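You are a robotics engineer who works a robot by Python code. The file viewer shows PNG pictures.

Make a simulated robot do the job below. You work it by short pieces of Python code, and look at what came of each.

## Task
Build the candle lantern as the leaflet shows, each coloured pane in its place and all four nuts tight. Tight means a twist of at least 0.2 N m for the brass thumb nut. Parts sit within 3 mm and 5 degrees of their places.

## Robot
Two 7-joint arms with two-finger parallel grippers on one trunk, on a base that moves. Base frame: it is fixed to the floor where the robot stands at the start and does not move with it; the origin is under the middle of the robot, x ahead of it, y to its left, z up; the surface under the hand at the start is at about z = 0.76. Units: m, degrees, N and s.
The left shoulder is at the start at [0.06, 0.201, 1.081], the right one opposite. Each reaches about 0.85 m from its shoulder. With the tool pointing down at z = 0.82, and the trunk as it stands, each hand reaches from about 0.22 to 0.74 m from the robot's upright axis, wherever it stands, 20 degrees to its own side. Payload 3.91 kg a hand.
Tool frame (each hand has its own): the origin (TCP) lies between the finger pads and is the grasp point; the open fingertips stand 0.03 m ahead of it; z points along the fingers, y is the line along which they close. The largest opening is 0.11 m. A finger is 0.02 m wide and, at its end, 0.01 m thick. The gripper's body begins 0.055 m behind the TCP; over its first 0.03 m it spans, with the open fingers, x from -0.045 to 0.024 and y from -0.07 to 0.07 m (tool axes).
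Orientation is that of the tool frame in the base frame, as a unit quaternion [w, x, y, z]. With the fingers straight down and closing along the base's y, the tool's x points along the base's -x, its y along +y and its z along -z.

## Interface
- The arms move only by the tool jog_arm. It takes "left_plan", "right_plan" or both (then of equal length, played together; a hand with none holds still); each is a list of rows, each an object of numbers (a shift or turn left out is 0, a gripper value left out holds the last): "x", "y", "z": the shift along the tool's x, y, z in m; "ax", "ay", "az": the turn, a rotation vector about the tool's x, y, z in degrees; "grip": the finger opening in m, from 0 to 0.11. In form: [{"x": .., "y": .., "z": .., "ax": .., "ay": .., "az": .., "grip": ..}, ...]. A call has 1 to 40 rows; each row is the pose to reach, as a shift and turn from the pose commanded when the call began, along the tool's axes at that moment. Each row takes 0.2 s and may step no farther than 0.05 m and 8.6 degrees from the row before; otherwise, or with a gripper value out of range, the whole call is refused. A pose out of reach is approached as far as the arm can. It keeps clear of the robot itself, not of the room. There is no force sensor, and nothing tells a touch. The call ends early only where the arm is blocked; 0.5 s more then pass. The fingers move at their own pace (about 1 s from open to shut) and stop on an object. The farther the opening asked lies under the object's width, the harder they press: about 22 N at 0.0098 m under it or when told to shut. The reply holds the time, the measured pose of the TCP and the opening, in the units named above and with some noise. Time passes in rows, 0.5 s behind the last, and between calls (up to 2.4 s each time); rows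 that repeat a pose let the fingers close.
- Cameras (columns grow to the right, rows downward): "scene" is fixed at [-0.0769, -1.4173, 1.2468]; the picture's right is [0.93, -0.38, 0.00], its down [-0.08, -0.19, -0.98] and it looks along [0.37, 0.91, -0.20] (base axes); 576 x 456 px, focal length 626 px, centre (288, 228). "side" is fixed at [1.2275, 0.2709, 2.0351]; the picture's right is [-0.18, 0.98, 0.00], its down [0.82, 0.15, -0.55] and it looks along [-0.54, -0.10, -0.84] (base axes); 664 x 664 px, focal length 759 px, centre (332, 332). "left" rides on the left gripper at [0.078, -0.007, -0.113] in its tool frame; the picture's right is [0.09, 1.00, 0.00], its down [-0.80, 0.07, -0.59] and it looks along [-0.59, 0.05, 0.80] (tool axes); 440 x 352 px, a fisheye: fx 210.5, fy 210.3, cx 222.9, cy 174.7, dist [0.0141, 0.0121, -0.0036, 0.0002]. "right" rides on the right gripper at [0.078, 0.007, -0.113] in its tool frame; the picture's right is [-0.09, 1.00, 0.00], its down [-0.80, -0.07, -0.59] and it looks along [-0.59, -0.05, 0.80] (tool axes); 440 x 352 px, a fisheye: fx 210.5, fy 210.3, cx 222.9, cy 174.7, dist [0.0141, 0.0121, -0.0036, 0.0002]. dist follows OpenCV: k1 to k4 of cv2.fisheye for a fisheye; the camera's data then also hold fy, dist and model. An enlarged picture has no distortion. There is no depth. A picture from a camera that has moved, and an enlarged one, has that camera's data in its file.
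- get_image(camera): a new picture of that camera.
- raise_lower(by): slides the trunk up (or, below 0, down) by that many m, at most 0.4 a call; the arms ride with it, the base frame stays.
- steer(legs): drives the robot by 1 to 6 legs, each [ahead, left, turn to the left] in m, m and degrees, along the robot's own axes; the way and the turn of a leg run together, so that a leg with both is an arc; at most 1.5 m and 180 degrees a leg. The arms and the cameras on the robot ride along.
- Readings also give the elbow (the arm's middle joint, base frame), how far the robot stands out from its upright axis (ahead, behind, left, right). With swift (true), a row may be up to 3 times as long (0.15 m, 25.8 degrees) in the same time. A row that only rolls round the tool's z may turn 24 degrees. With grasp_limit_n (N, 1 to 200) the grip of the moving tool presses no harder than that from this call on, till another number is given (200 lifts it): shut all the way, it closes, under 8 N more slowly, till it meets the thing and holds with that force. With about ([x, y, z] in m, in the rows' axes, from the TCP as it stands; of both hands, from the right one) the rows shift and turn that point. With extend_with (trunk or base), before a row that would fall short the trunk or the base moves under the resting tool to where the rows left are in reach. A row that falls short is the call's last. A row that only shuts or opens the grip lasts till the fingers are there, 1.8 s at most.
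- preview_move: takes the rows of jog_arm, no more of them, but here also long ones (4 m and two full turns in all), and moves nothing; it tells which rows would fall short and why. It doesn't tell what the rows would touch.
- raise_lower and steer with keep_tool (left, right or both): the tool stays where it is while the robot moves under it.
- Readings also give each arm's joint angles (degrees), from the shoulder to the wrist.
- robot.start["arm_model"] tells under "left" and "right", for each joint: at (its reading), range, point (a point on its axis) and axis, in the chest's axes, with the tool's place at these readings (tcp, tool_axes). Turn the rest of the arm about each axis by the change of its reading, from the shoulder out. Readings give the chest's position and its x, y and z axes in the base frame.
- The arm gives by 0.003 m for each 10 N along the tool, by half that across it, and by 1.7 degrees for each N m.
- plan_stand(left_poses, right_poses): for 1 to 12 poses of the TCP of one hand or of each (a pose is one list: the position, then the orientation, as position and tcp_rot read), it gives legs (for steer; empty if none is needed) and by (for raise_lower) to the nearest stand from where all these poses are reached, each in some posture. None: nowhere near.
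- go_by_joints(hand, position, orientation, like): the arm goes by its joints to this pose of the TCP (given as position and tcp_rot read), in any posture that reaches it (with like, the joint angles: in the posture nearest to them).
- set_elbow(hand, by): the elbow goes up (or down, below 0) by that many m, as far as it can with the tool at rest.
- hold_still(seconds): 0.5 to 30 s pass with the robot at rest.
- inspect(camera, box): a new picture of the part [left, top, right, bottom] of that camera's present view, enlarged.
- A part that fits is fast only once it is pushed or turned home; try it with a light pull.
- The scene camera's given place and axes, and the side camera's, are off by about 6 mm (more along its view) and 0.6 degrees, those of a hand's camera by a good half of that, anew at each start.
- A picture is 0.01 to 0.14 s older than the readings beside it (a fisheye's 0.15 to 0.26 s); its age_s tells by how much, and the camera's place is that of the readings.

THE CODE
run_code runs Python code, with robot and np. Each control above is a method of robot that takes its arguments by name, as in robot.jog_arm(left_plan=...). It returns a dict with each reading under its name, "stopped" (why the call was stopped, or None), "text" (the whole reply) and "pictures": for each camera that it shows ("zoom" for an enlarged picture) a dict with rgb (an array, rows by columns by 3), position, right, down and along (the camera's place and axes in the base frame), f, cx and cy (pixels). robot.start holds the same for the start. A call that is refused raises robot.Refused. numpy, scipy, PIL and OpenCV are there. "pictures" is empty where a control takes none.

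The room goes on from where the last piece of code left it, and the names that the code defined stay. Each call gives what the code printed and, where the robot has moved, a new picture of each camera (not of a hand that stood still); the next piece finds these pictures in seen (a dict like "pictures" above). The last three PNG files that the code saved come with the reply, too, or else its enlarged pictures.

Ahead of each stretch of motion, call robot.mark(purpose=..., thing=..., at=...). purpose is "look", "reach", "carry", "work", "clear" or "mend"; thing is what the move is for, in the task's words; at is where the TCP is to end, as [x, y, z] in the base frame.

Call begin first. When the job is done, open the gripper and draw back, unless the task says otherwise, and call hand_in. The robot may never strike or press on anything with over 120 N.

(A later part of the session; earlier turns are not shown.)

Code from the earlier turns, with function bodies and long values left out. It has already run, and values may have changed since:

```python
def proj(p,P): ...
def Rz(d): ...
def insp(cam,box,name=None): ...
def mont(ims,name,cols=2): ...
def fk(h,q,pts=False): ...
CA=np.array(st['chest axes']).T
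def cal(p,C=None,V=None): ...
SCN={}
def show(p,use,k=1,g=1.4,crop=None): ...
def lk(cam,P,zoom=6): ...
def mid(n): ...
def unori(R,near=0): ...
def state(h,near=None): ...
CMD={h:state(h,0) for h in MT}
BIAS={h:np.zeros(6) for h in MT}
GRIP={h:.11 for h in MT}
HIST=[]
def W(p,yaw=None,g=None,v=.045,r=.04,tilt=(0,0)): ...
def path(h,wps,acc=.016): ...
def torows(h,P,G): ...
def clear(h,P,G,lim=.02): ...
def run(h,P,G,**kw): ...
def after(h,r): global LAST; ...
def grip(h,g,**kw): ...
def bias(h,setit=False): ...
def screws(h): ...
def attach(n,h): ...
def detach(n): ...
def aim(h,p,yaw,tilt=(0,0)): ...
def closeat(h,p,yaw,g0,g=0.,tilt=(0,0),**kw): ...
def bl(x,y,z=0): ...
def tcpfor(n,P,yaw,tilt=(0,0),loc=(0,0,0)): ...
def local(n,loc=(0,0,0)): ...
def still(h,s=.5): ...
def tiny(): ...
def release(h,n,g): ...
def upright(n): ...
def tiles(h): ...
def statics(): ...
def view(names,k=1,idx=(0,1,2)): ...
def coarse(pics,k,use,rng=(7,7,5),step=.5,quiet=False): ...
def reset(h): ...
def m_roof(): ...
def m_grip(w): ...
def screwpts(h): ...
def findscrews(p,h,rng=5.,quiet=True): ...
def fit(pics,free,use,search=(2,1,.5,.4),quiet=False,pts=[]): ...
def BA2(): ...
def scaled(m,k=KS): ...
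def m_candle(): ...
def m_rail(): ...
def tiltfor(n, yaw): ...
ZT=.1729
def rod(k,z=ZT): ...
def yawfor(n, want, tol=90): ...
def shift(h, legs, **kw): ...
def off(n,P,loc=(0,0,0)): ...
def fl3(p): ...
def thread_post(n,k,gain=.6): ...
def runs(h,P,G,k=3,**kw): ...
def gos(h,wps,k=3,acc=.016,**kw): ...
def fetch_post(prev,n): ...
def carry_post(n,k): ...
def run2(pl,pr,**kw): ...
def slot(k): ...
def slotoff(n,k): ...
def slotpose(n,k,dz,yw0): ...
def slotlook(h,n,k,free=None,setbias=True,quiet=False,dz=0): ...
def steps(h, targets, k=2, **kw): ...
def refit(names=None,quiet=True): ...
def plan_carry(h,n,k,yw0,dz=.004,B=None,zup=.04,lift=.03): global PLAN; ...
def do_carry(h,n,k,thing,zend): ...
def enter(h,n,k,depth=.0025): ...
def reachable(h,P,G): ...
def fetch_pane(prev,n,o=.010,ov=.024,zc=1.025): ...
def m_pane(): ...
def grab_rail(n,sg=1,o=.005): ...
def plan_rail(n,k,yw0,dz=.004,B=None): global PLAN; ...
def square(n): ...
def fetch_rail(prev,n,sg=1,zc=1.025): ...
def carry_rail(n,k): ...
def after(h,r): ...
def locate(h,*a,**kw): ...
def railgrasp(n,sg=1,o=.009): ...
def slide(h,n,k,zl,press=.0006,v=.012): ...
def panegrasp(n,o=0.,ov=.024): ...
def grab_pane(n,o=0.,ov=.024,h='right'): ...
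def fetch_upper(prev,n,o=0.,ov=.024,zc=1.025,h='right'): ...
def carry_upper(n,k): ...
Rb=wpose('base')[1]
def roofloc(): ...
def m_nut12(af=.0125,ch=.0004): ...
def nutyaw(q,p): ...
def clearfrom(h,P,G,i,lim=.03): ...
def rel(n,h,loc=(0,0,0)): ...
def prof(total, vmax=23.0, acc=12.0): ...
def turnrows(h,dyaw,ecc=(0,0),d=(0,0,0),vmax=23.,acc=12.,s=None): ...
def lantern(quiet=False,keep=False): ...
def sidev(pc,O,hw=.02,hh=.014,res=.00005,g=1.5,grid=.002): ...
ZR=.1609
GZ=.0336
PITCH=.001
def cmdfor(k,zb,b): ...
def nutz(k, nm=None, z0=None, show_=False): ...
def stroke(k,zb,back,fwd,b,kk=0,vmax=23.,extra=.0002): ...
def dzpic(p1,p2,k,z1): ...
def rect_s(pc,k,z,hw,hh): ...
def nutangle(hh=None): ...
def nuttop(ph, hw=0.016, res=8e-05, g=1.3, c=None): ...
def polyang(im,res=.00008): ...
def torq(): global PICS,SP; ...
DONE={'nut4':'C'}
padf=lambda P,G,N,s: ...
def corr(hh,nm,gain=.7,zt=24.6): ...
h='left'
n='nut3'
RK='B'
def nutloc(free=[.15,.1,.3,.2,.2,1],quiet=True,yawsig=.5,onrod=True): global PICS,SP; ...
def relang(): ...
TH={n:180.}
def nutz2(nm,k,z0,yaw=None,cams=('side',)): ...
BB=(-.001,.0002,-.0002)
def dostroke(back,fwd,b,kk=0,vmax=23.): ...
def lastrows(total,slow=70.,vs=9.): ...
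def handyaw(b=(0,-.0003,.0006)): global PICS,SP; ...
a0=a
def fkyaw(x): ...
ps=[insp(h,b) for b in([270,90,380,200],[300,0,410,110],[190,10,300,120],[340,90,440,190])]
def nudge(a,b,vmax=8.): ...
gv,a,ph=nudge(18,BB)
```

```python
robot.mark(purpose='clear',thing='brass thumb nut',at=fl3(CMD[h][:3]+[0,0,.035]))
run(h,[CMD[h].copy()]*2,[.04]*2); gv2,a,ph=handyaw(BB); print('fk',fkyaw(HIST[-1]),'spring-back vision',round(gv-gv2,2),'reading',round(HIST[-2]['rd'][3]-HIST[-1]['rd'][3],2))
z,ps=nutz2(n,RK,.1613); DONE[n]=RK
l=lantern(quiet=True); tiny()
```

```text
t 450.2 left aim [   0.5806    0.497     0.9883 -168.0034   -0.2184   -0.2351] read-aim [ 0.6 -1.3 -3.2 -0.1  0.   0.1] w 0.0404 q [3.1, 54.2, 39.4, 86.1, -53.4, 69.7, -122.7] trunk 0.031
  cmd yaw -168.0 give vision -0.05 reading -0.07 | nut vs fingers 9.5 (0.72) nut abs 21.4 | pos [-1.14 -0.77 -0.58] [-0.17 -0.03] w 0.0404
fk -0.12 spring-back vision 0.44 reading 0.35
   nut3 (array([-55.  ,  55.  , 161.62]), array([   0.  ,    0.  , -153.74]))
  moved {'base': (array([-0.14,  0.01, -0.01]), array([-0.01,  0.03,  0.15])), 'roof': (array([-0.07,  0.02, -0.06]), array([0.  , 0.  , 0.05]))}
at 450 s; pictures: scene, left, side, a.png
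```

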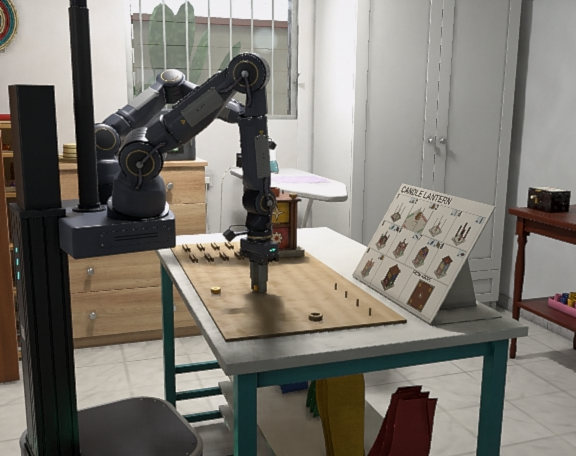

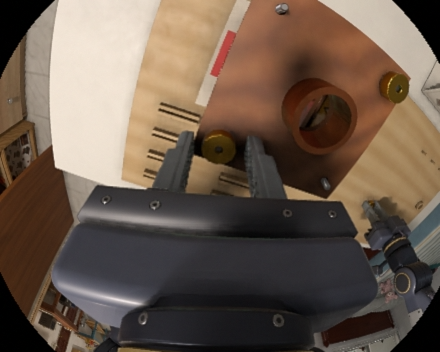

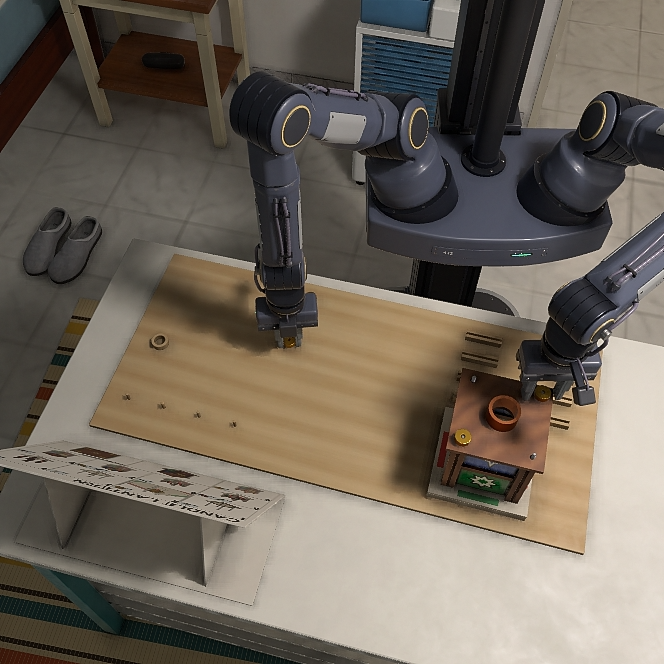

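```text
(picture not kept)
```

```python
robot.mark(purpose='work',thing='brass thumb nut',at=fl3(rod(RK,.1609+GZ)))
Pt=turnrows(h,9.4,(0,0),(0,.0004,0),vmax=8.,acc=8.); run(h,Pt+[Pt[-1]]*2,[.033]*(len(Pt)+1)+[0.])
gv,a,ph=nudge(14,BB,vmax=6.)
mont([show(PICS[0],[n,'roof','base'],1,1.5),nuttop(ph,c=rod(RK,.1747))],'a.png',2)
```

```text
t 452.3 left aim [   0.5806    0.4974    0.9883 -158.6034   -0.2184   -0.2351] read-aim [-0.7  0.2 -1.7 -0.4 -0.2 -0.1] w 0.0238 q [2.4, 53.5, 37.7, 86.3, -52.1, 68.7, -114.4] trunk 0.031
t 453.6 left aim [   0.5806    0.4974    0.9883 -172.6034   -0.2184   -0.2351] read-aim [-0.7  0.2 -1.7  0.5 -0.3  0.7] w 0.0237 q [3.4, 54.4, 39.7, 85.8, -53.3, 70.2, -127.2] trunk 0.031
  cmd yaw -172.6 give vision 0.44 reading 0.51 | nut vs fingers 10.6 (0.66) nut abs 18.4 | pos [-0.98 -0.15 -0.04] [-0.35  0.16] w 0.0237
  fk 0.3 turned 1487.0 age 0.255
at 454 s; pictures: scene, left, side, a.png
```

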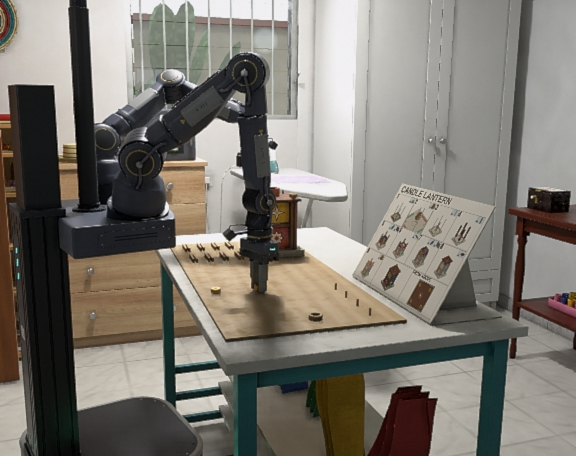

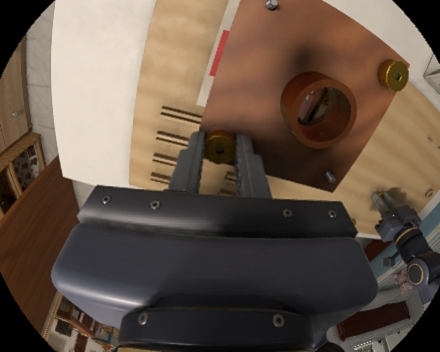

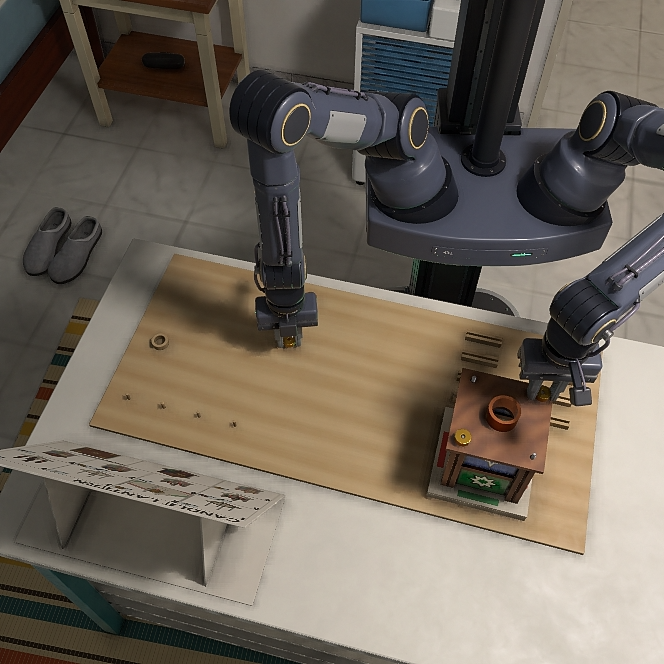

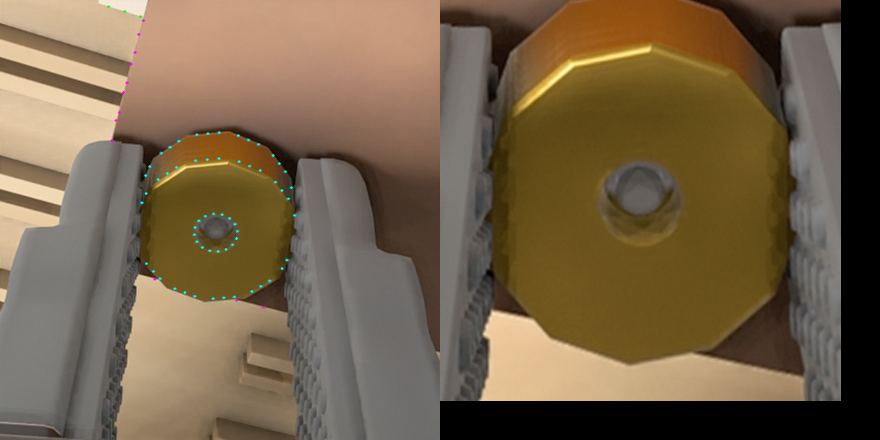

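```python
BIAS['left']=np.array([-.001,0,0,-.1,.1,-.1]); BIAS['right']=np.array([.0001,-.0003,.0003,-.15,-.2,.15])
gl=GRIP['left']; GRIP['left']=.04
s0=CMD['left']+BIAS['left']
Pl,Gl=path('left',[W(s0[:3]+[0,0,.035],s0[3],v=.02,r=.012),W([.46,.69,1.03],-135,v=.035,r=0)]); GRIP['left']=gl
h='right'; n='nut2'; RK='D'; yw=50.
s0=CMD[h]+BIAS[h]; tgt=tcpfor(n,rod(RK,ZT+.004),yw); print(tgt)
Pr,Gr=path(h,[W(s0[:3]+[0,0,.05],s0[3],v=.03,r=.03),W([.57,.24,1.04],32,v=.045,r=.08),W(tgt+[0,0,.035],yw,v=.04,r=.02),W(tgt,yw,v=.012,r=0)])
print(len(Pl),len(Pr)); print(np.round(Pr[:,:4],3))
print(clearfrom('left',Pl,Gl,1))
t_=SCN['left']['t'].copy(); SCN['left']['t']=Pl[-1][:3].copy(); print(clear(h,Pr,Gr,.03)); SCN['left']['t']=t_
N=len(Pr); padb=lambda P,G,N:(list(P)+[P[-1]]*(N-len(P)),list(G)+[G[-1]]*(N-len(G)))
Pl,Gl=padb(Pl,Gl,N)
print(robot.preview_move(left_plan=torows('left',Pl,Gl),right_plan=torows('right',Pr,Gr))['text'][:600]); tiny()
```

```text
[0.69   0.4877 1.0026]
11 20
[[ 0.445  0.045  0.81  16.35 ]
 [ 0.446  0.046  0.833 16.401]
 [ 0.452  0.056  0.861 17.21 ]
 [ 0.469  0.082  0.888 19.337]
 [ 0.487  0.111  0.916 21.668]
 [ 0.506  0.14   0.943 23.999]
 [ 0.524  0.168  0.971 26.33 ]
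 [ 0.542  0.197  0.998 28.676]
 [ 0.562  0.23   1.02  31.238]
 [ 0.58   0.264  1.033 33.788]
 [ 0.598  0.298  1.039 36.333]
 [ 0.615  0.333  1.039 38.885]
 [ 0.632  0.368  1.038 41.436]
 [ 0.649  0.403  1.038 43.988]
 [ 0.666  0.438  1.038 46.539]
 [ 0.68   0.469  1.037 48.735]
 [ 0.688  0.484  1.032 49.853]
 [ 0.69   0.488  1.021 50.136]
 [ 0.69   0.488  1.01  50.15 ]
 [ 0.69   0.488  1.002 50.15 ]]
hand-base:23.9@0 hand-nut3:17.9@0 hand-roof:29.1@0
hand-mat:6.3@0 nut2-mat:3.0@0 hand-roof:19.3@19 nut2-roof:15.9@19 nut2-base:6.7@19 hand-base:12.3@19 nut2-post4:24.1@19 nut2-B2:24.9@19 hand-post4:27.4@19 nut2-Y2:25.9@19 hand-B2:28.4@19 hand-Y2:29.2@19
every row is in reach
at 454 s; pictures: scene, side, a.png
```

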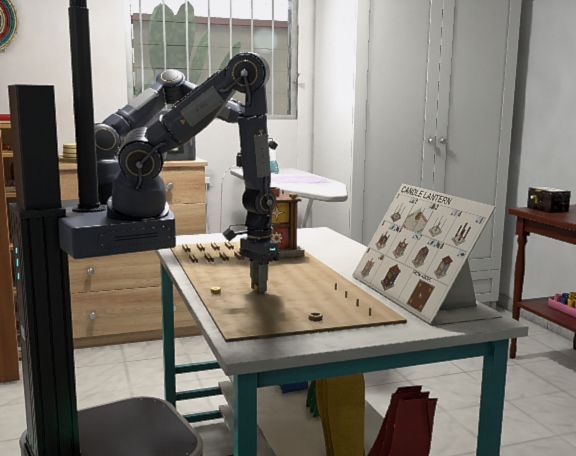

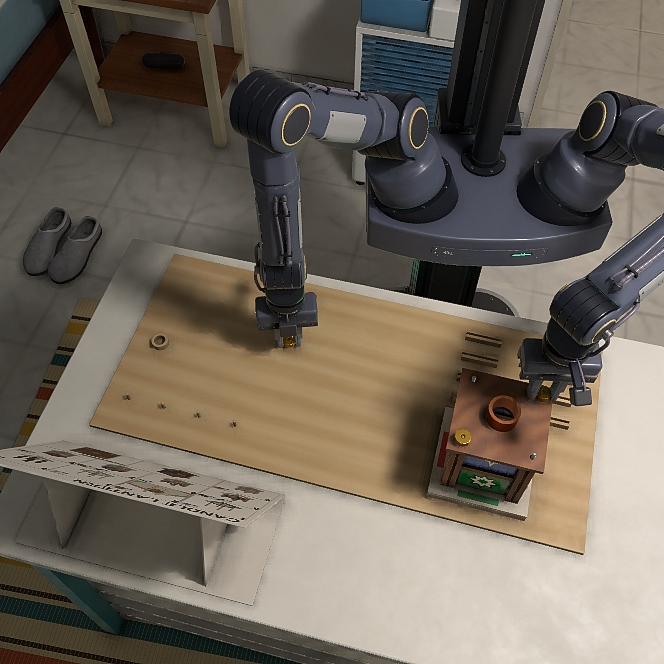

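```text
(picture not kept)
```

```python
robot.mark(purpose='clear',thing='brass thumb nut',at=[.46,.69,1.03])
grip('left',.04); print('spring-back reading',round(HIST[-2]['rd'][3]-HIST[-1]['rd'][3],2),'fk',fkyaw(HIST[-2]),fkyaw(HIST[-1]))
robot.mark(purpose='carry',thing='brass thumb nut',at=fl3(tgt-[0,0,.012]))
run2(padb(Pl,Gl,N+3),padb(Pr,Gr,N+3))
SCN['nut3'].update(t=rod('B',.1609),R=Rz(18.4),parent=None)
locate(h,{n:[.3,.3,.4,.3,.3,1]},near=rod(RK,ZT+.008)); print(rel(n,h,(0,0,.009)), local(n))
view([n,h,'roof','base'])
```

```text
t 455.6 left aim [   0.5806    0.4972    0.9869 -172.7       0.        0.    ] read-aim [ 1.7  0.8  0.8  0.2 -0.2 -0.1] w 0.0396 q [3.3, 54.1, 39.7, 86.1, -53.7, 69.9, -127.3] trunk 0.031
spring-back reading 0.46 fk 0.3 -0.16
t 461.2 right aim [ 0.69    0.4877  1.0026 50.      0.      0.    ] read-aim [ 2.5 -0.7 -0.8 -0.2  0.2 -0.2] w 0.0232 q [-17.7, 66.9, 13.5, 47.2, -31.4, 77.0, -6.3] trunk 0.031
t 461.2 left aim [   0.46    0.69    1.03 -135.      0.      0.  ] read-aim [-0.1  1.8 -0.6  0.  -0.5 -0.1] w 0.0396 q [33.0, 22.9, 38.9, 109.1, -39.5, 61.0, -118.4] trunk 0.031
 coarse right [ 0.  -0.5  0. ] score 22.1 next 10.0
 fit right [ 0.1  -0.2   0.17  0.04 -0.29 -0.18] sd [0.05 0.07 0.08 0.06 0.05 0.04]
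 fit nut2 [-0.97 -0.09 -1.08 -0.04  0.23  0.54] sd [0.14 0.1  0.19 0.29 0.27 0.95]
   right/nut2:61,0.15 right/roof:171,0.05 scene/nut2:36,0.62 right/nut4:76,0.21 right/nut3:71,0.30
   screws px sc(-0.0,-0.2) sc(-0.1,-0.1) sc(0.1,-0.0) sc(0.1,0.1)
  true [ 0.6906  0.486   1.0022 49.7263  0.131  -0.3215] true-cmd [ 0.68 -1.99 -0.15 -0.42 -0.07 -0.17]
(array([-1.38,  0.03, 23.26]), array([-179.94,    0.05, -149.51])) (array([ 56.52,  54.19, 177.55]), array([ 0.08, -0.39, 23.84]))
at 461 s; pictures: scene, right, left, side, a.png
```

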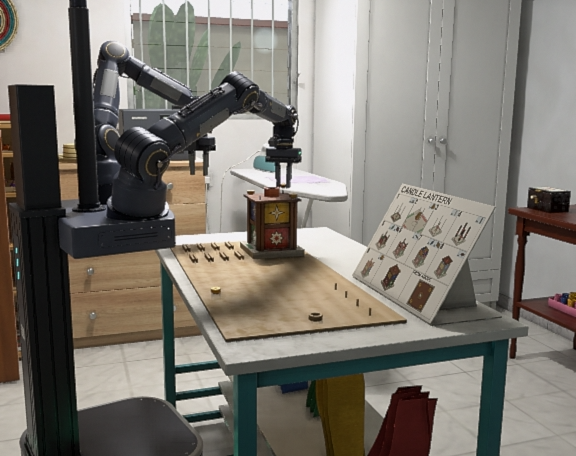

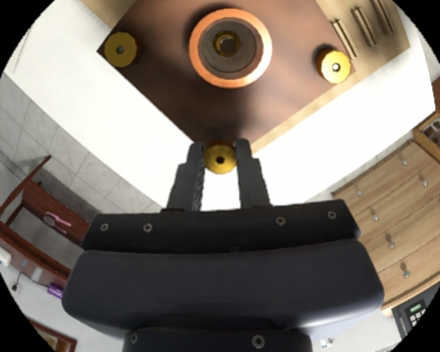

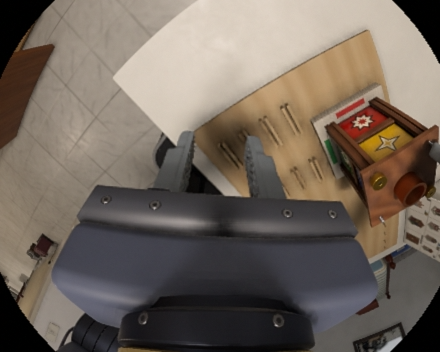

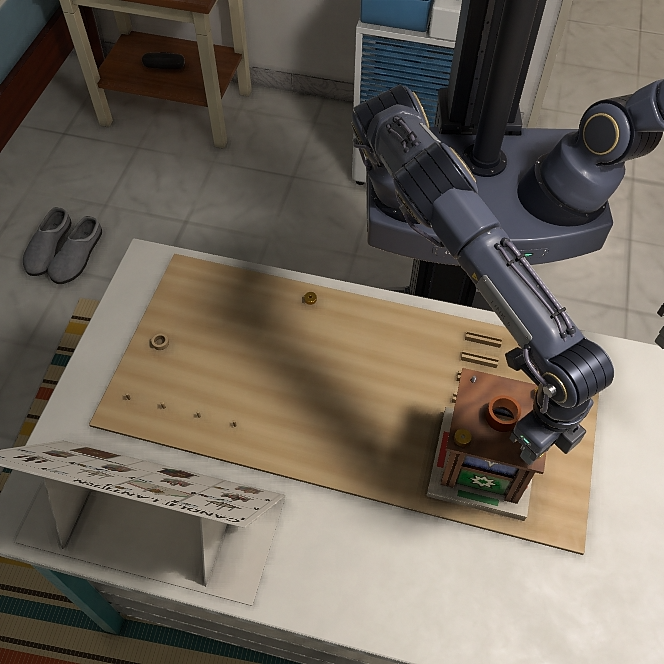

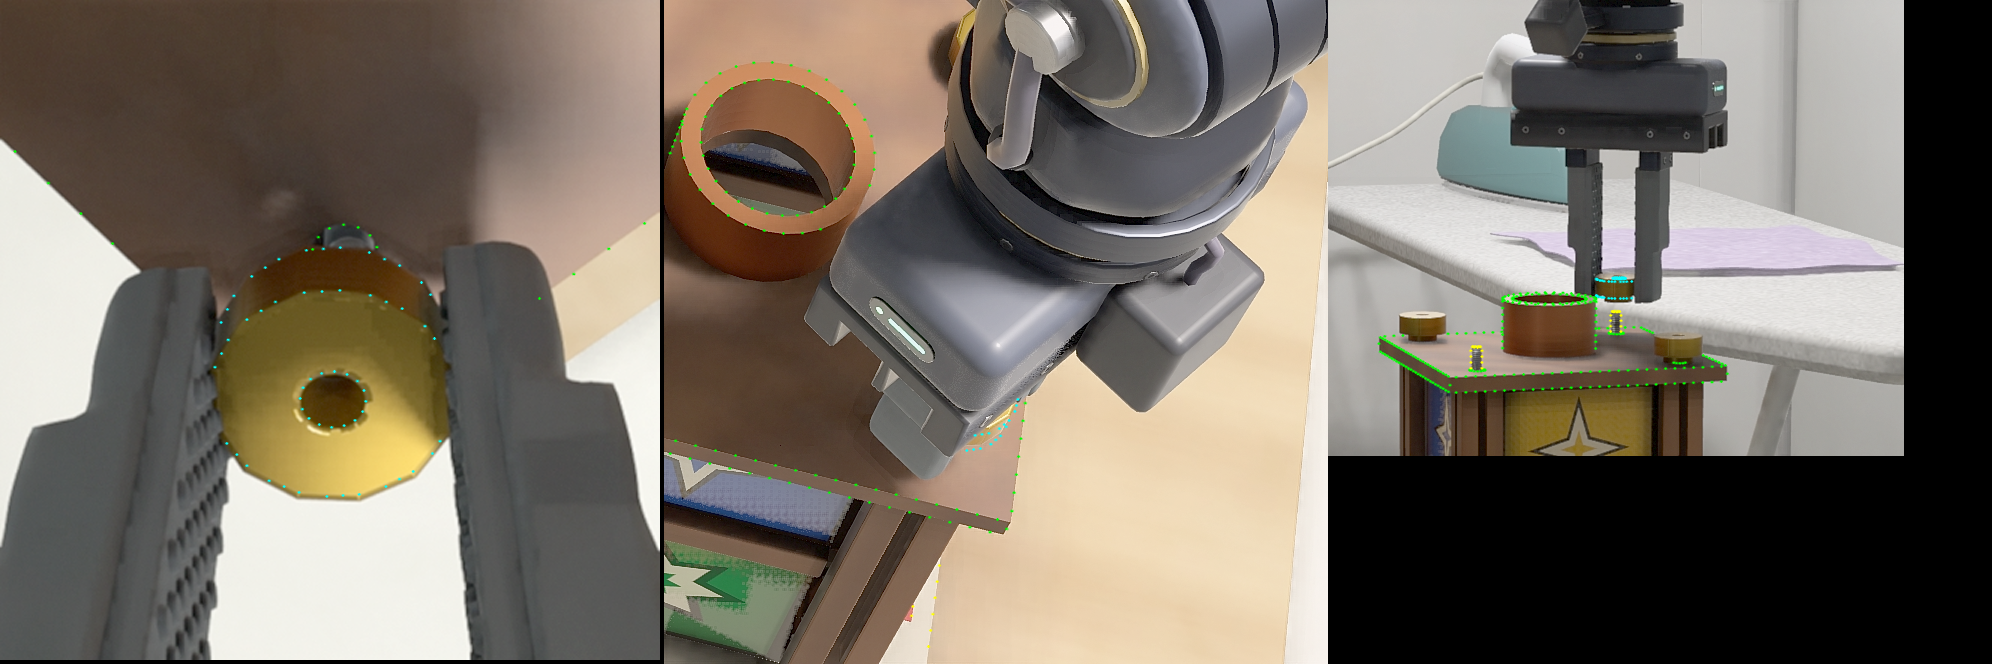

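```python
pc=lk('scene',rod(RK,ZT+.008),6)
fit([pc,PICS[0],lk(h,rod(RK,ZT+.012),6)],{n:[1.5,1,2,1.5,1.5,3]},[n],search=(2,1.5,1,.5,.4),quiet=False); print(rel(n,h,(0,0,.009)), local(n))
u=proj(cal(pc),rod(RK,ZT+.008))[0]*5; im=show(pc,[n,'base'],5,1.5); u=u.astype(int)
mont([im[u[1]-250:u[1]+250,u[0]-300:u[0]+300],sidev(pc,rod(RK,ZT+.008),hw=.018,hh=.016)],'a.png',2)
```

```text
fit nut2 [ 0.34  0.03 -1.38 -0.02 -0.92  4.72] sd [0.11 0.15 0.12 0.6  0.37 1.44]
   scene/nut2:40,0.15 right/nut2:100,0.08
(array([-0.9 ,  0.06, 21.87]), array([-179.44,    0.81, -144.78])) (array([ 56.3 ,  53.93, 178.93]), array([ 0.6 , -1.16, 19.12]))
at 461 s; pictures: a.png
```

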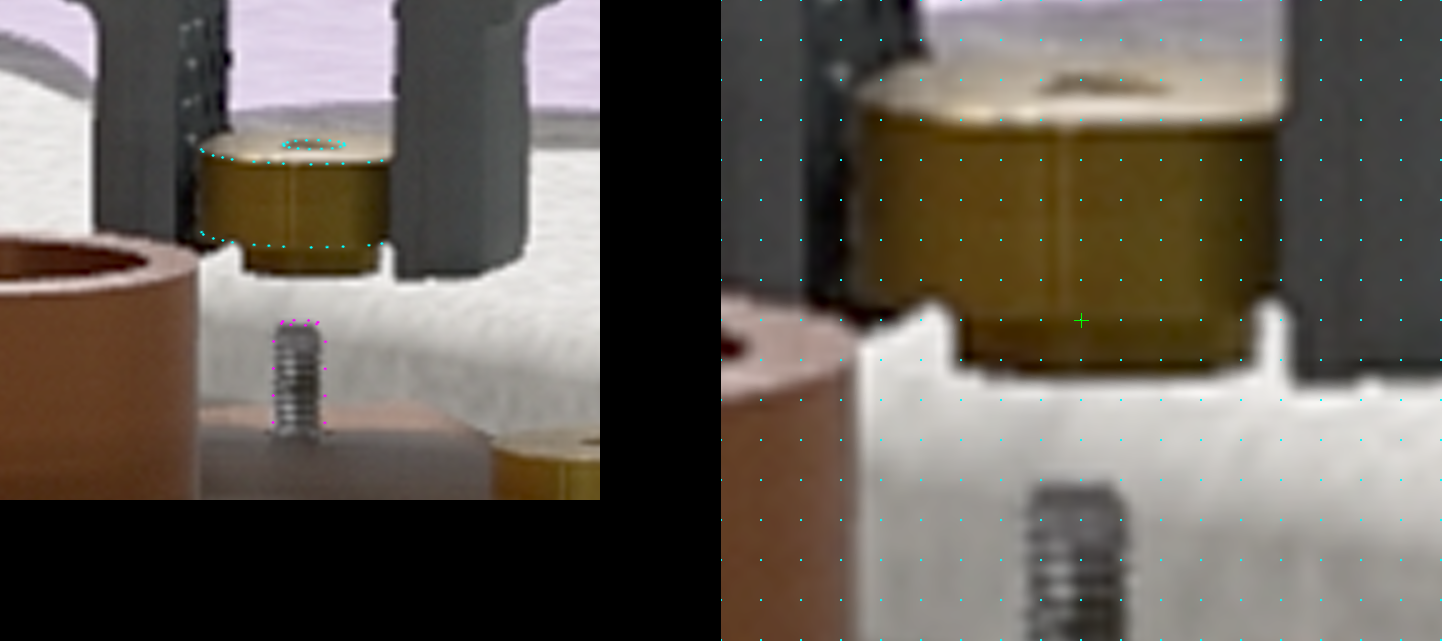

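```python
d=Rb@np.array([-1.3,1.07,0])*1e-3*.8
steps(h,[(CMD[h]+np.r_[d[:2],-.0048,0,0,0],2)],k=2); e=nutloc()
if np.hypot(*e[:2])<.65:
    d=-Rb@np.r_[e[:2],0]*1e-3*.5
    steps(h,[(CMD[h]+np.r_[d[:2],-.0045,0,0,0],2)],k=1); e=nutloc()
    if e[2]<171.3 and np.hypot(*e[:2])<.8:
        dz=(e[2]-164.9+1.6)*1e-3
        steps(h,[(CMD[h]+np.r_[0,0,-dz,0,0,0],3)],k=1); z_=BIAS[h][2]; e=nutloc(); print('press mm',round((BIAS[h][2]-z_)*1000,2))
view([n,h,'roof','base'])
```

```text
t 462.1 right aim [ 0.6896  0.487   0.9974 49.7263  0.131  -0.3215] read-aim [-0.7  0.1  0.6  0.1  0.1  0.2] w 0.0232 q [-17.8, 67.3, 13.4, 47.3, -31.4, 76.6, -6.1] trunk 0.031
  true [ 0.69    0.4872  0.9978 49.7041  0.1018 -0.289 ] true-cmd [ 1.06 -1.73  0.25 -0.45 -0.1  -0.14]
  nut off rod [0.61 0.08] bottom z 174.54 ang [ 0.61 -1.15 18.63] | in hand [-0.92  0.08 21.86]
t 463.0 right aim [ 0.6897  0.4872  0.9933 49.7041  0.1018 -0.289 ] read-aim [ 0.5  1.  -1.9  0.1  0.1  0.1] w 0.0232 q [-17.6, 67.4, 13.3, 47.9, -31.5, 75.9, -6.0] trunk 0.031
  true [ 0.6896  0.4877  0.9933 49.72    0.0081 -0.3361] true-cmd [ 0.99 -1.27  0.29 -0.43 -0.19 -0.19]
  nut off rod [0.28 0.51] bottom z 169.94 ang [ 0.53 -1.14 18.31] | in hand [-1.01  0.06 22.  ]
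t 463.9 right aim [ 0.6896  0.4877  0.9867 49.72    0.0081 -0.3361] read-aim [0.2 0.2 1.1 0.1 0.4 0. ] w 0.0232 q [-17.5, 67.7, 13.2, 48.3, -31.5, 75.1, -5.8] trunk 0.031
  true [ 0.6896  0.4874  0.9884 49.671   0.1903 -0.4451] true-cmd [ 0.92 -1.57  2.   -0.48 -0.01 -0.3 ]
  nut off rod [0.25 0.24] bottom z 165.11 ang [ 0.67 -1.24 18.04] | in hand [-0.94  0.06 21.9 ]
press mm 1.71
at 464 s; pictures: scene, right, side, a.png
```

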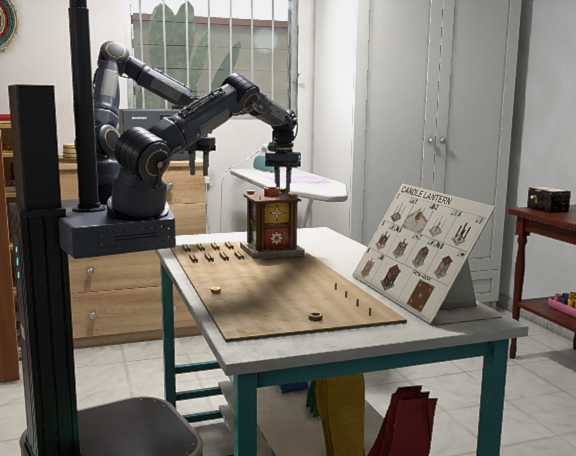

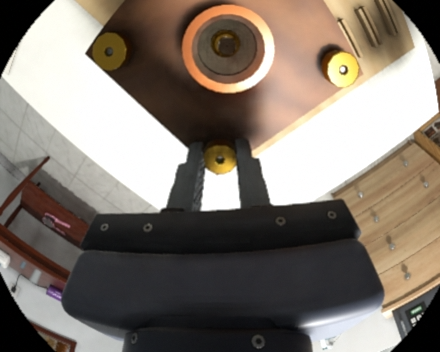

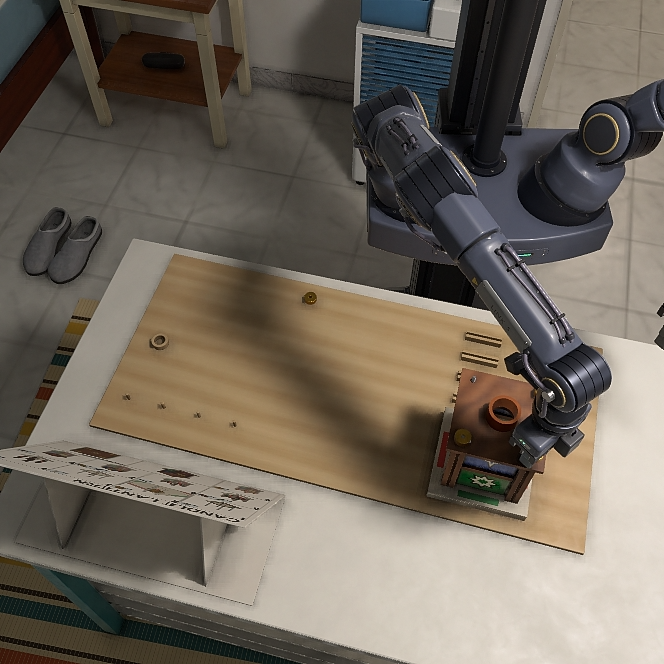

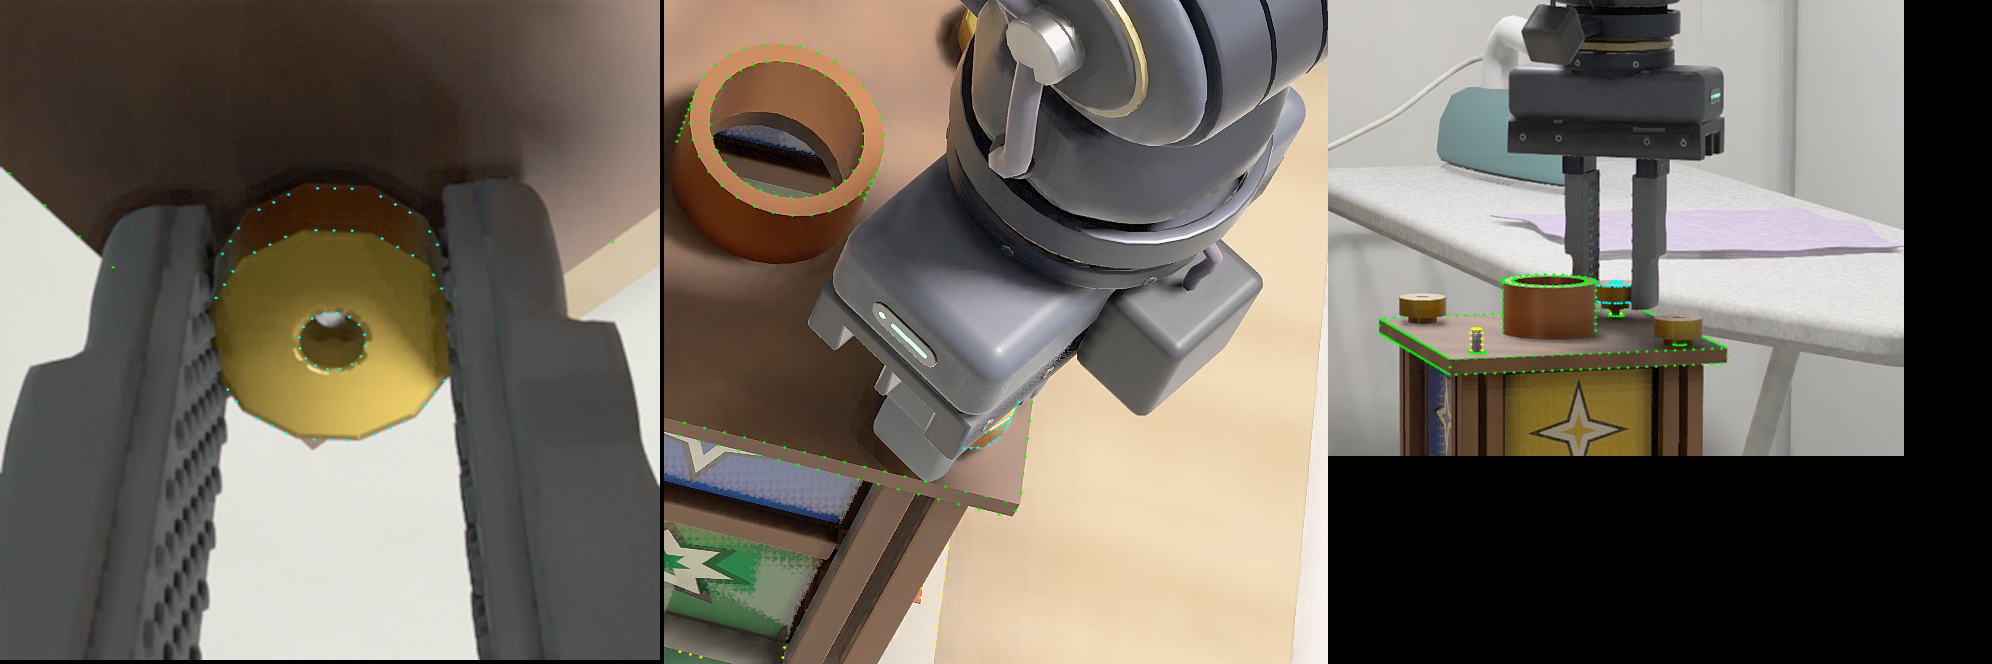

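```python
z0,pc0=nutz(RK,z0=.1649)
robot.mark(purpose='work',thing='brass thumb nut',at=fl3(state(h)[:3]-[0,0,.004]))
Pt=turnrows(h,-180,(-.85,.05),(0,0,-.0001)); print(reachable(h,Pt,[0.]*len(Pt)))
runs(h,Pt,[0.]*len(Pt),k=1); TH[n]=180.
a,ph=relang(); z,pc=nutz(RK,z0=.1644); SV=[pc0,pc]; print(dzpic(pc0,pc,RK,.1649)); print(LAST['right joints allow a turn about the tool\'s z of'])
mont([sidev(q,rod(RK,ZR+.008)) for q in SV[-2:]],'a.png',2)
```

```text
nut (array([ 54.95,  54.99, 164.91]), array([ 0.  ,  0.  , 17.85]))
True
t 466.3 right aim [   0.6906    0.4887    0.9883 -130.329     0.1903   -0.4451] read-aim [-0.6 -0.4 -1.   0.7 -0.3  0.2] w 0.0232 q [-29.1, 68.5, -16.6, 47.5, -3.5, 72.3, 162.2] trunk 0.031
  nut vs fingers -7.4 (0.72) in hand [ 0.73  0.32 28.28]
  nut (array([ 54.98,  55.01, 164.33]), array([   0.  ,    0.  , -132.84]))
(np.float64(0.55), 1.0)
[10.0, -350.0]
at 466 s; pictures: scene, right, side, a.png
```

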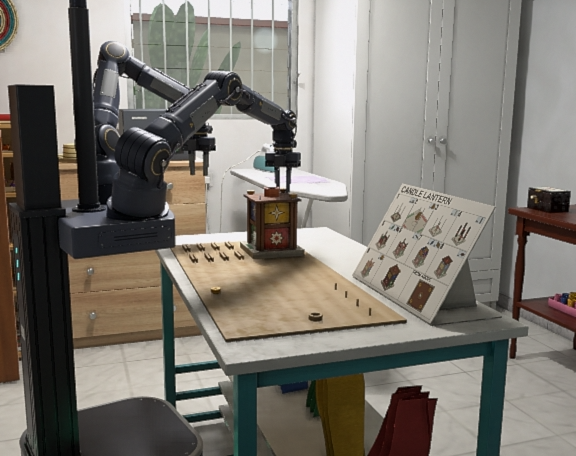

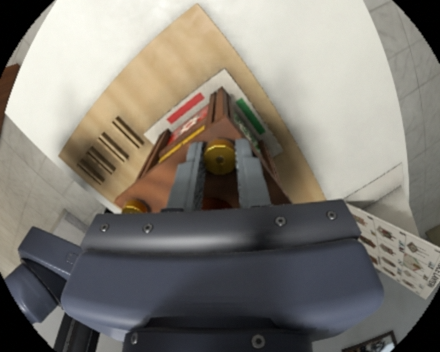

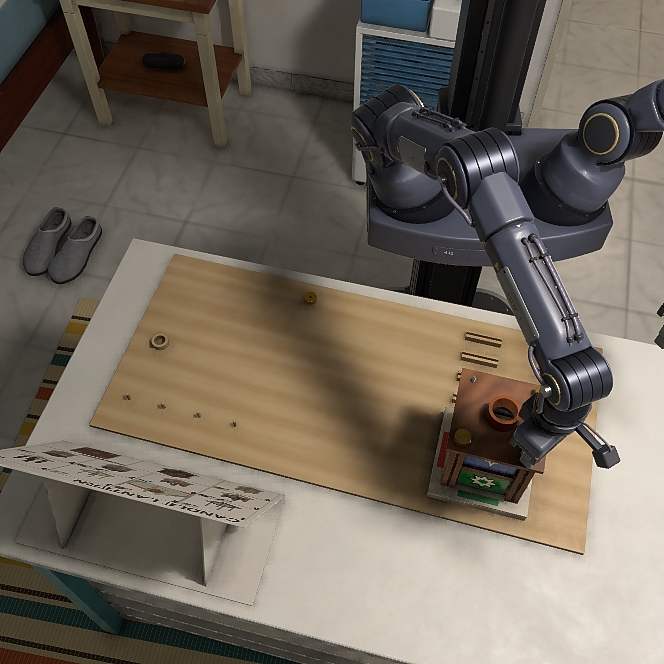

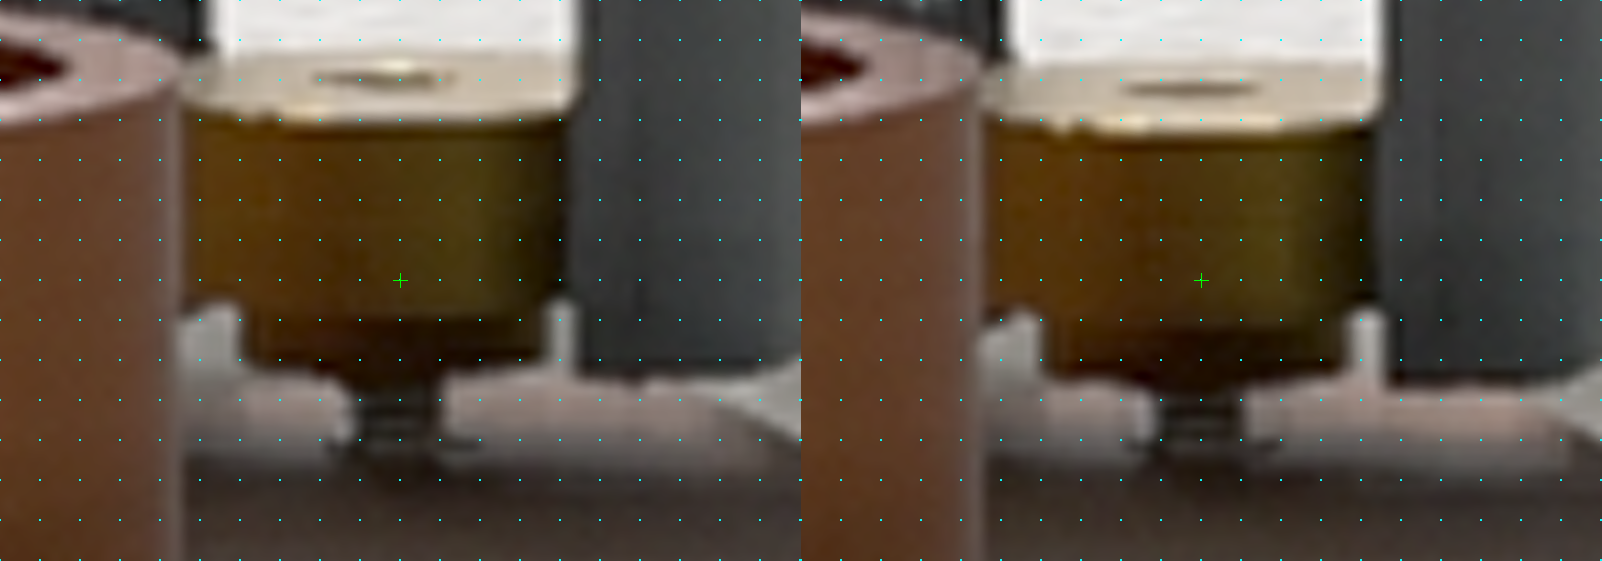

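```python
BD=(.00095,-.0014,.0003)
P,G=stroke(RK,.1644,330,330,BD); assert reachable(h,P,G)
for i in range(3):
    b_=322.6 if i==0 else 330
    zp=.1649-TH[n]/360*PITCH
    ze=dostroke(b_,b_,BD); a,ph=relang(); z,pc=nutz(RK,z0=ze); SV.append(pc); dz=dzpic(SV[-2],SV[-1],RK,zp); print('expected',ze,'sank',dz,'turned',TH[n],'read-cmd yaw',round(HIST[-1]['rd'][3]-CMD[h][3],2),'fk',fkyaw(HIST[-1]))
    if abs(dz[0]-.92)>.2 or LAST['stopped']: break
l=lantern(quiet=True)
mont([sidev(q,rod(RK,ZR+.008)) for q in SV[-2:]],'a.png',2)
```

```text
t 474.9 right aim [   0.6902    0.4879    0.991  -130.329     0.1903   -0.4451] read-aim [-0.1  1.  -2.7  0.3 -0.3  0.4] w 0.0232 q [-29.1, 68.4, -16.8, 47.2, -3.2, 72.9, 162.5] trunk 0.031
  nut vs fingers 6.7 (0.72) in hand [ 1.34  0.33 30.93]
  nut (array([ 54.96,  54.96, 163.54]), array([   0.  ,    0.  , -118.96]))
expected 0.1635038888888889 sank (np.float64(0.825), 0.99) turned 502.6 read-cmd yaw -0.2 fk -0.3
t 483.4 right aim [   0.6902    0.4879    0.99   -130.329     0.1903   -0.4451] read-aim [ 0.   1.2 -2.   0.3 -0.3  0.4] w 0.025 q [-28.9, 68.3, -16.3, 47.5, -3.7, 72.5, 162.8] trunk 0.031
  nut vs fingers 7.8 (0.75) in hand [ 0.65  0.28 32.24]
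  nut (array([ 54.97,  55.02, 162.61]), array([   0.  ,    0.  , -117.72]))
expected 0.16258722222222222 sank (np.float64(0.975), 0.99) turned 832.6 read-cmd yaw -0.2 fk -0.4
t 491.9 right aim [   0.6902    0.4879    0.9891 -130.329     0.1903   -0.4451] read-aim [-0.1  0.9 -3.5  0.4 -0.2  0.2] w 0.025 q [-29.5, 68.4, -17.4, 48.0, -2.6, 71.9, 162.4] trunk 0.031
  nut vs fingers 6.9 (0.74) in hand [-0.03  0.2  31.82]
  nut (array([ 54.96,  55.  , 161.65]), array([   0.  ,    0.  , -118.88]))
expected 0.16167055555555554 sank (np.float64(0.95), 0.98) turned 1162.6 read-cmd yaw -0.1 fk -0.26
  moved {'base': (array([-0.16,  0.16,  0.03]), array([-0.  ,  0.04,  0.17])), 'roof': (array([-0.11,  0.07, -0.09]), array([-0.08, -0.01,  0.13]))}
at 492 s; pictures: scene, side, a.png
```

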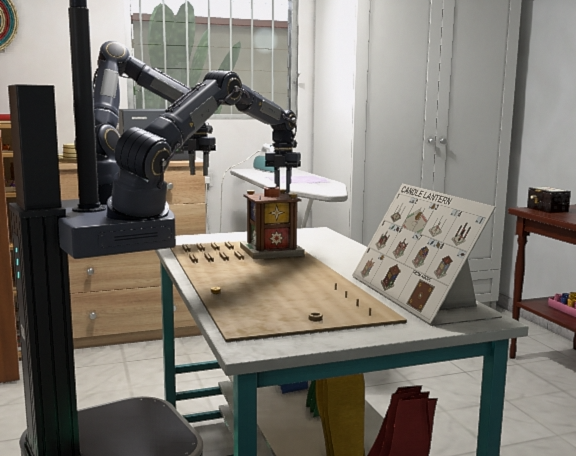

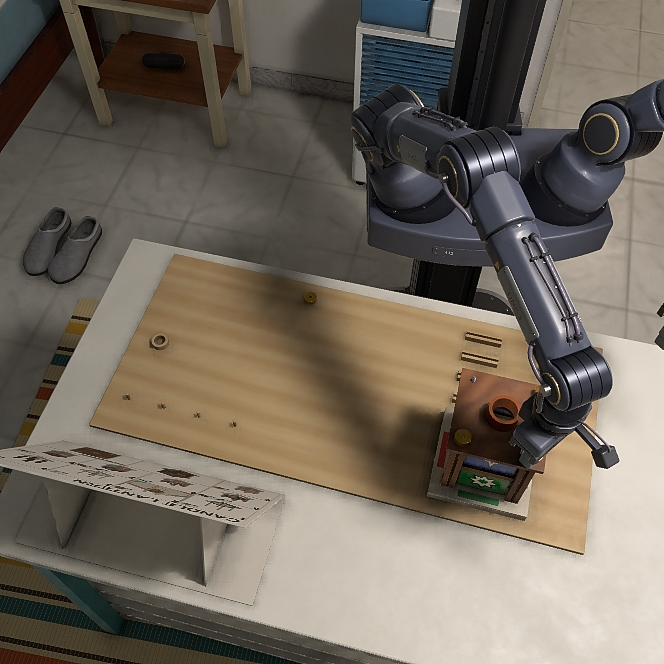

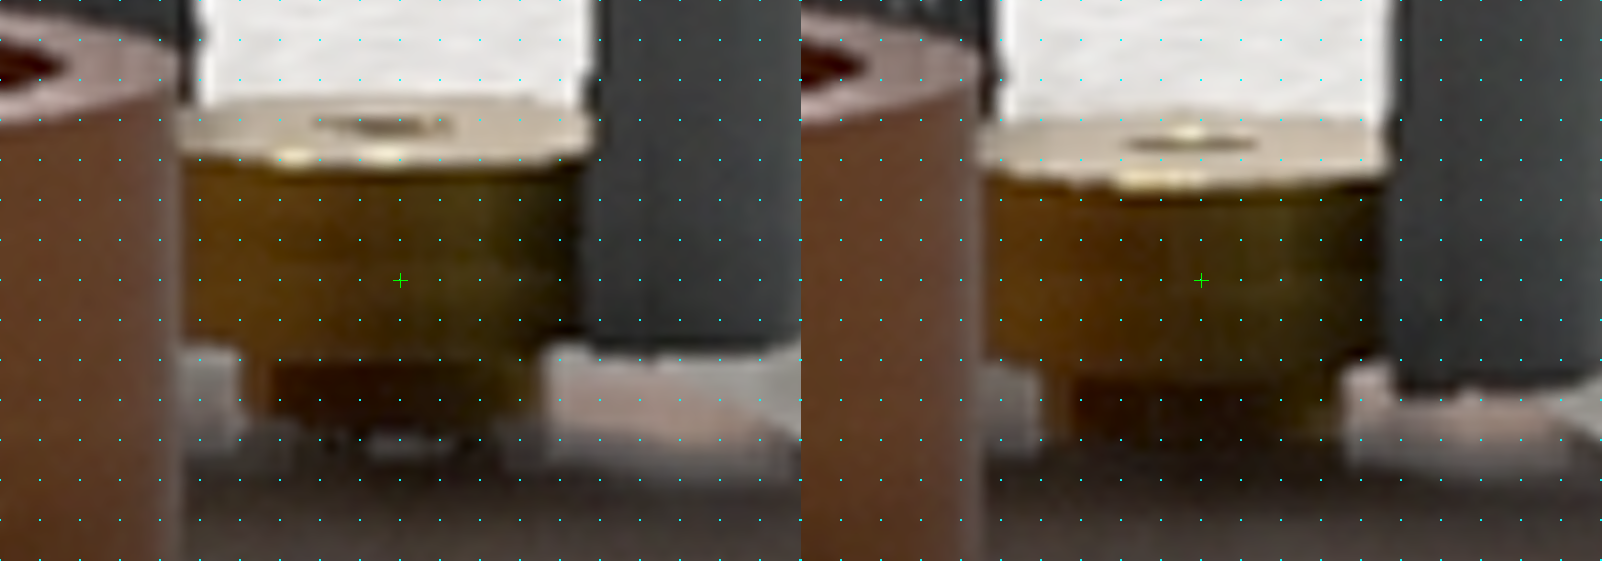

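```python
dostroke(336.9,0,BD)
Pt=lastrows(1472-TH[n],slow=80.); print(np.round([p_[3] for p_ in Pt])); runs(h,Pt,[0.]*len(Pt),k=3); TH[n]=1472.
gv,a,ph=handyaw(BD); print('fk',fkyaw(HIST[-1]))
mont([show(PICS[0],[n,'roof','base'],1,1.5),nuttop(ph,c=rod(RK,.1747))],'a.png',2)
```

```text
t 497.0 right aim [  0.6902   0.4879   0.9893 206.571    0.1903  -0.4451] read-aim [ 0.   0.9 -3.6  0.5  0.   0. ] w 0.0244 q [-9.6, 71.3, 35.1, 48.2, -52.0, 80.9, -156.3] trunk 0.031
[ 199.  180.  157.  134.  111.   88.   65.   42.   19.   -4.  -18.  -26.  -34.  -42.  -50.  -59.  -67.  -75.  -83.  -91.  -99. -102.]
t 502.1 right aim [   0.6902    0.4879    0.9885 -102.829     0.1903   -0.4451] read-aim [ 0.8  1.4 -2.7  0.5 -0.4  0.3] w 0.0233 q [-27.3, 68.0, -11.8, 47.8, -8.2, 72.4, 137.0] trunk 0.031
  cmd yaw -102.4 give vision -0.07 reading 0.01 | nut vs fingers 7.5 (0.73) nut abs 25.1 | pos [ 0.63 -0.68  0.34] [-0.01 -0.24] w 0.0233
fk -0.07
at 502 s; pictures: scene, right, side, a.png
```

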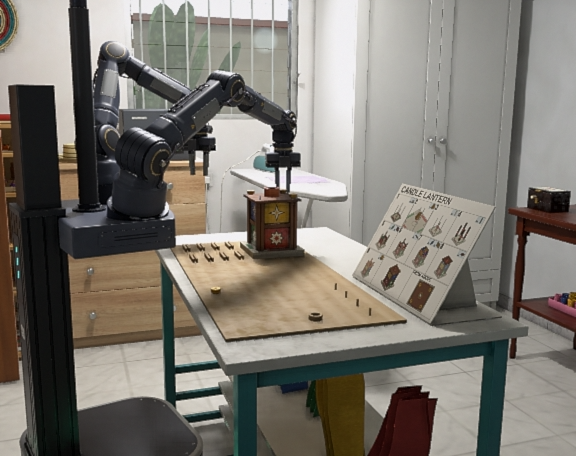

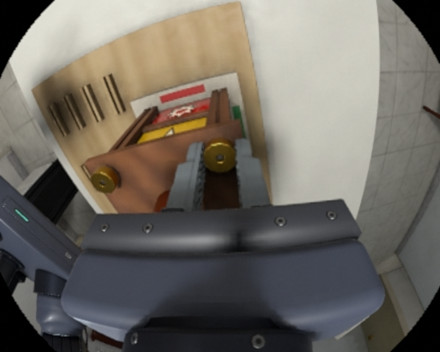

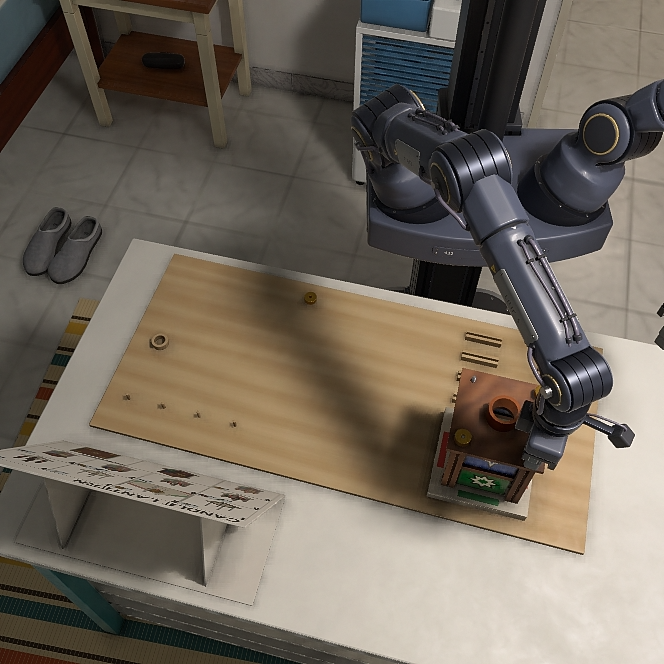

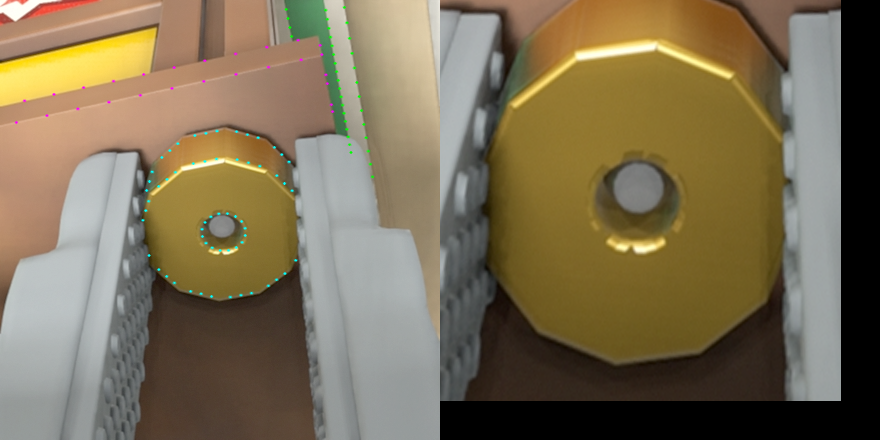

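```python
a0=a
for i in range(2):
    gv,a,ph=nudge(15,BD)
    if gv>.2 or abs(a-a0)>3: break
mont([show(PICS[0],[n,'roof','base'],1,1.5),nuttop(ph,c=rod(RK,.1747))],'a.png',2)
```

```text
t 503.4 right aim [   0.6902    0.4879    0.9884 -117.829     0.1903   -0.4451] read-aim [ 1.   1.8 -2.6  0.9 -0.1  0.1] w 0.0235 q [-28.3, 68.1, -14.5, 47.9, -5.4, 71.9, 150.3] trunk 0.031
  cmd yaw -117.4 give vision 0.46 reading 0.44 | nut vs fingers 11.1 (0.75) nut abs 14.2 | pos [ 0.87 -0.24  0.42] [ 0.23 -0.44] w 0.0235
  fk 0.42 turned 1487.0 age 0.215
at 503 s; pictures: scene, right, side, a.png
```

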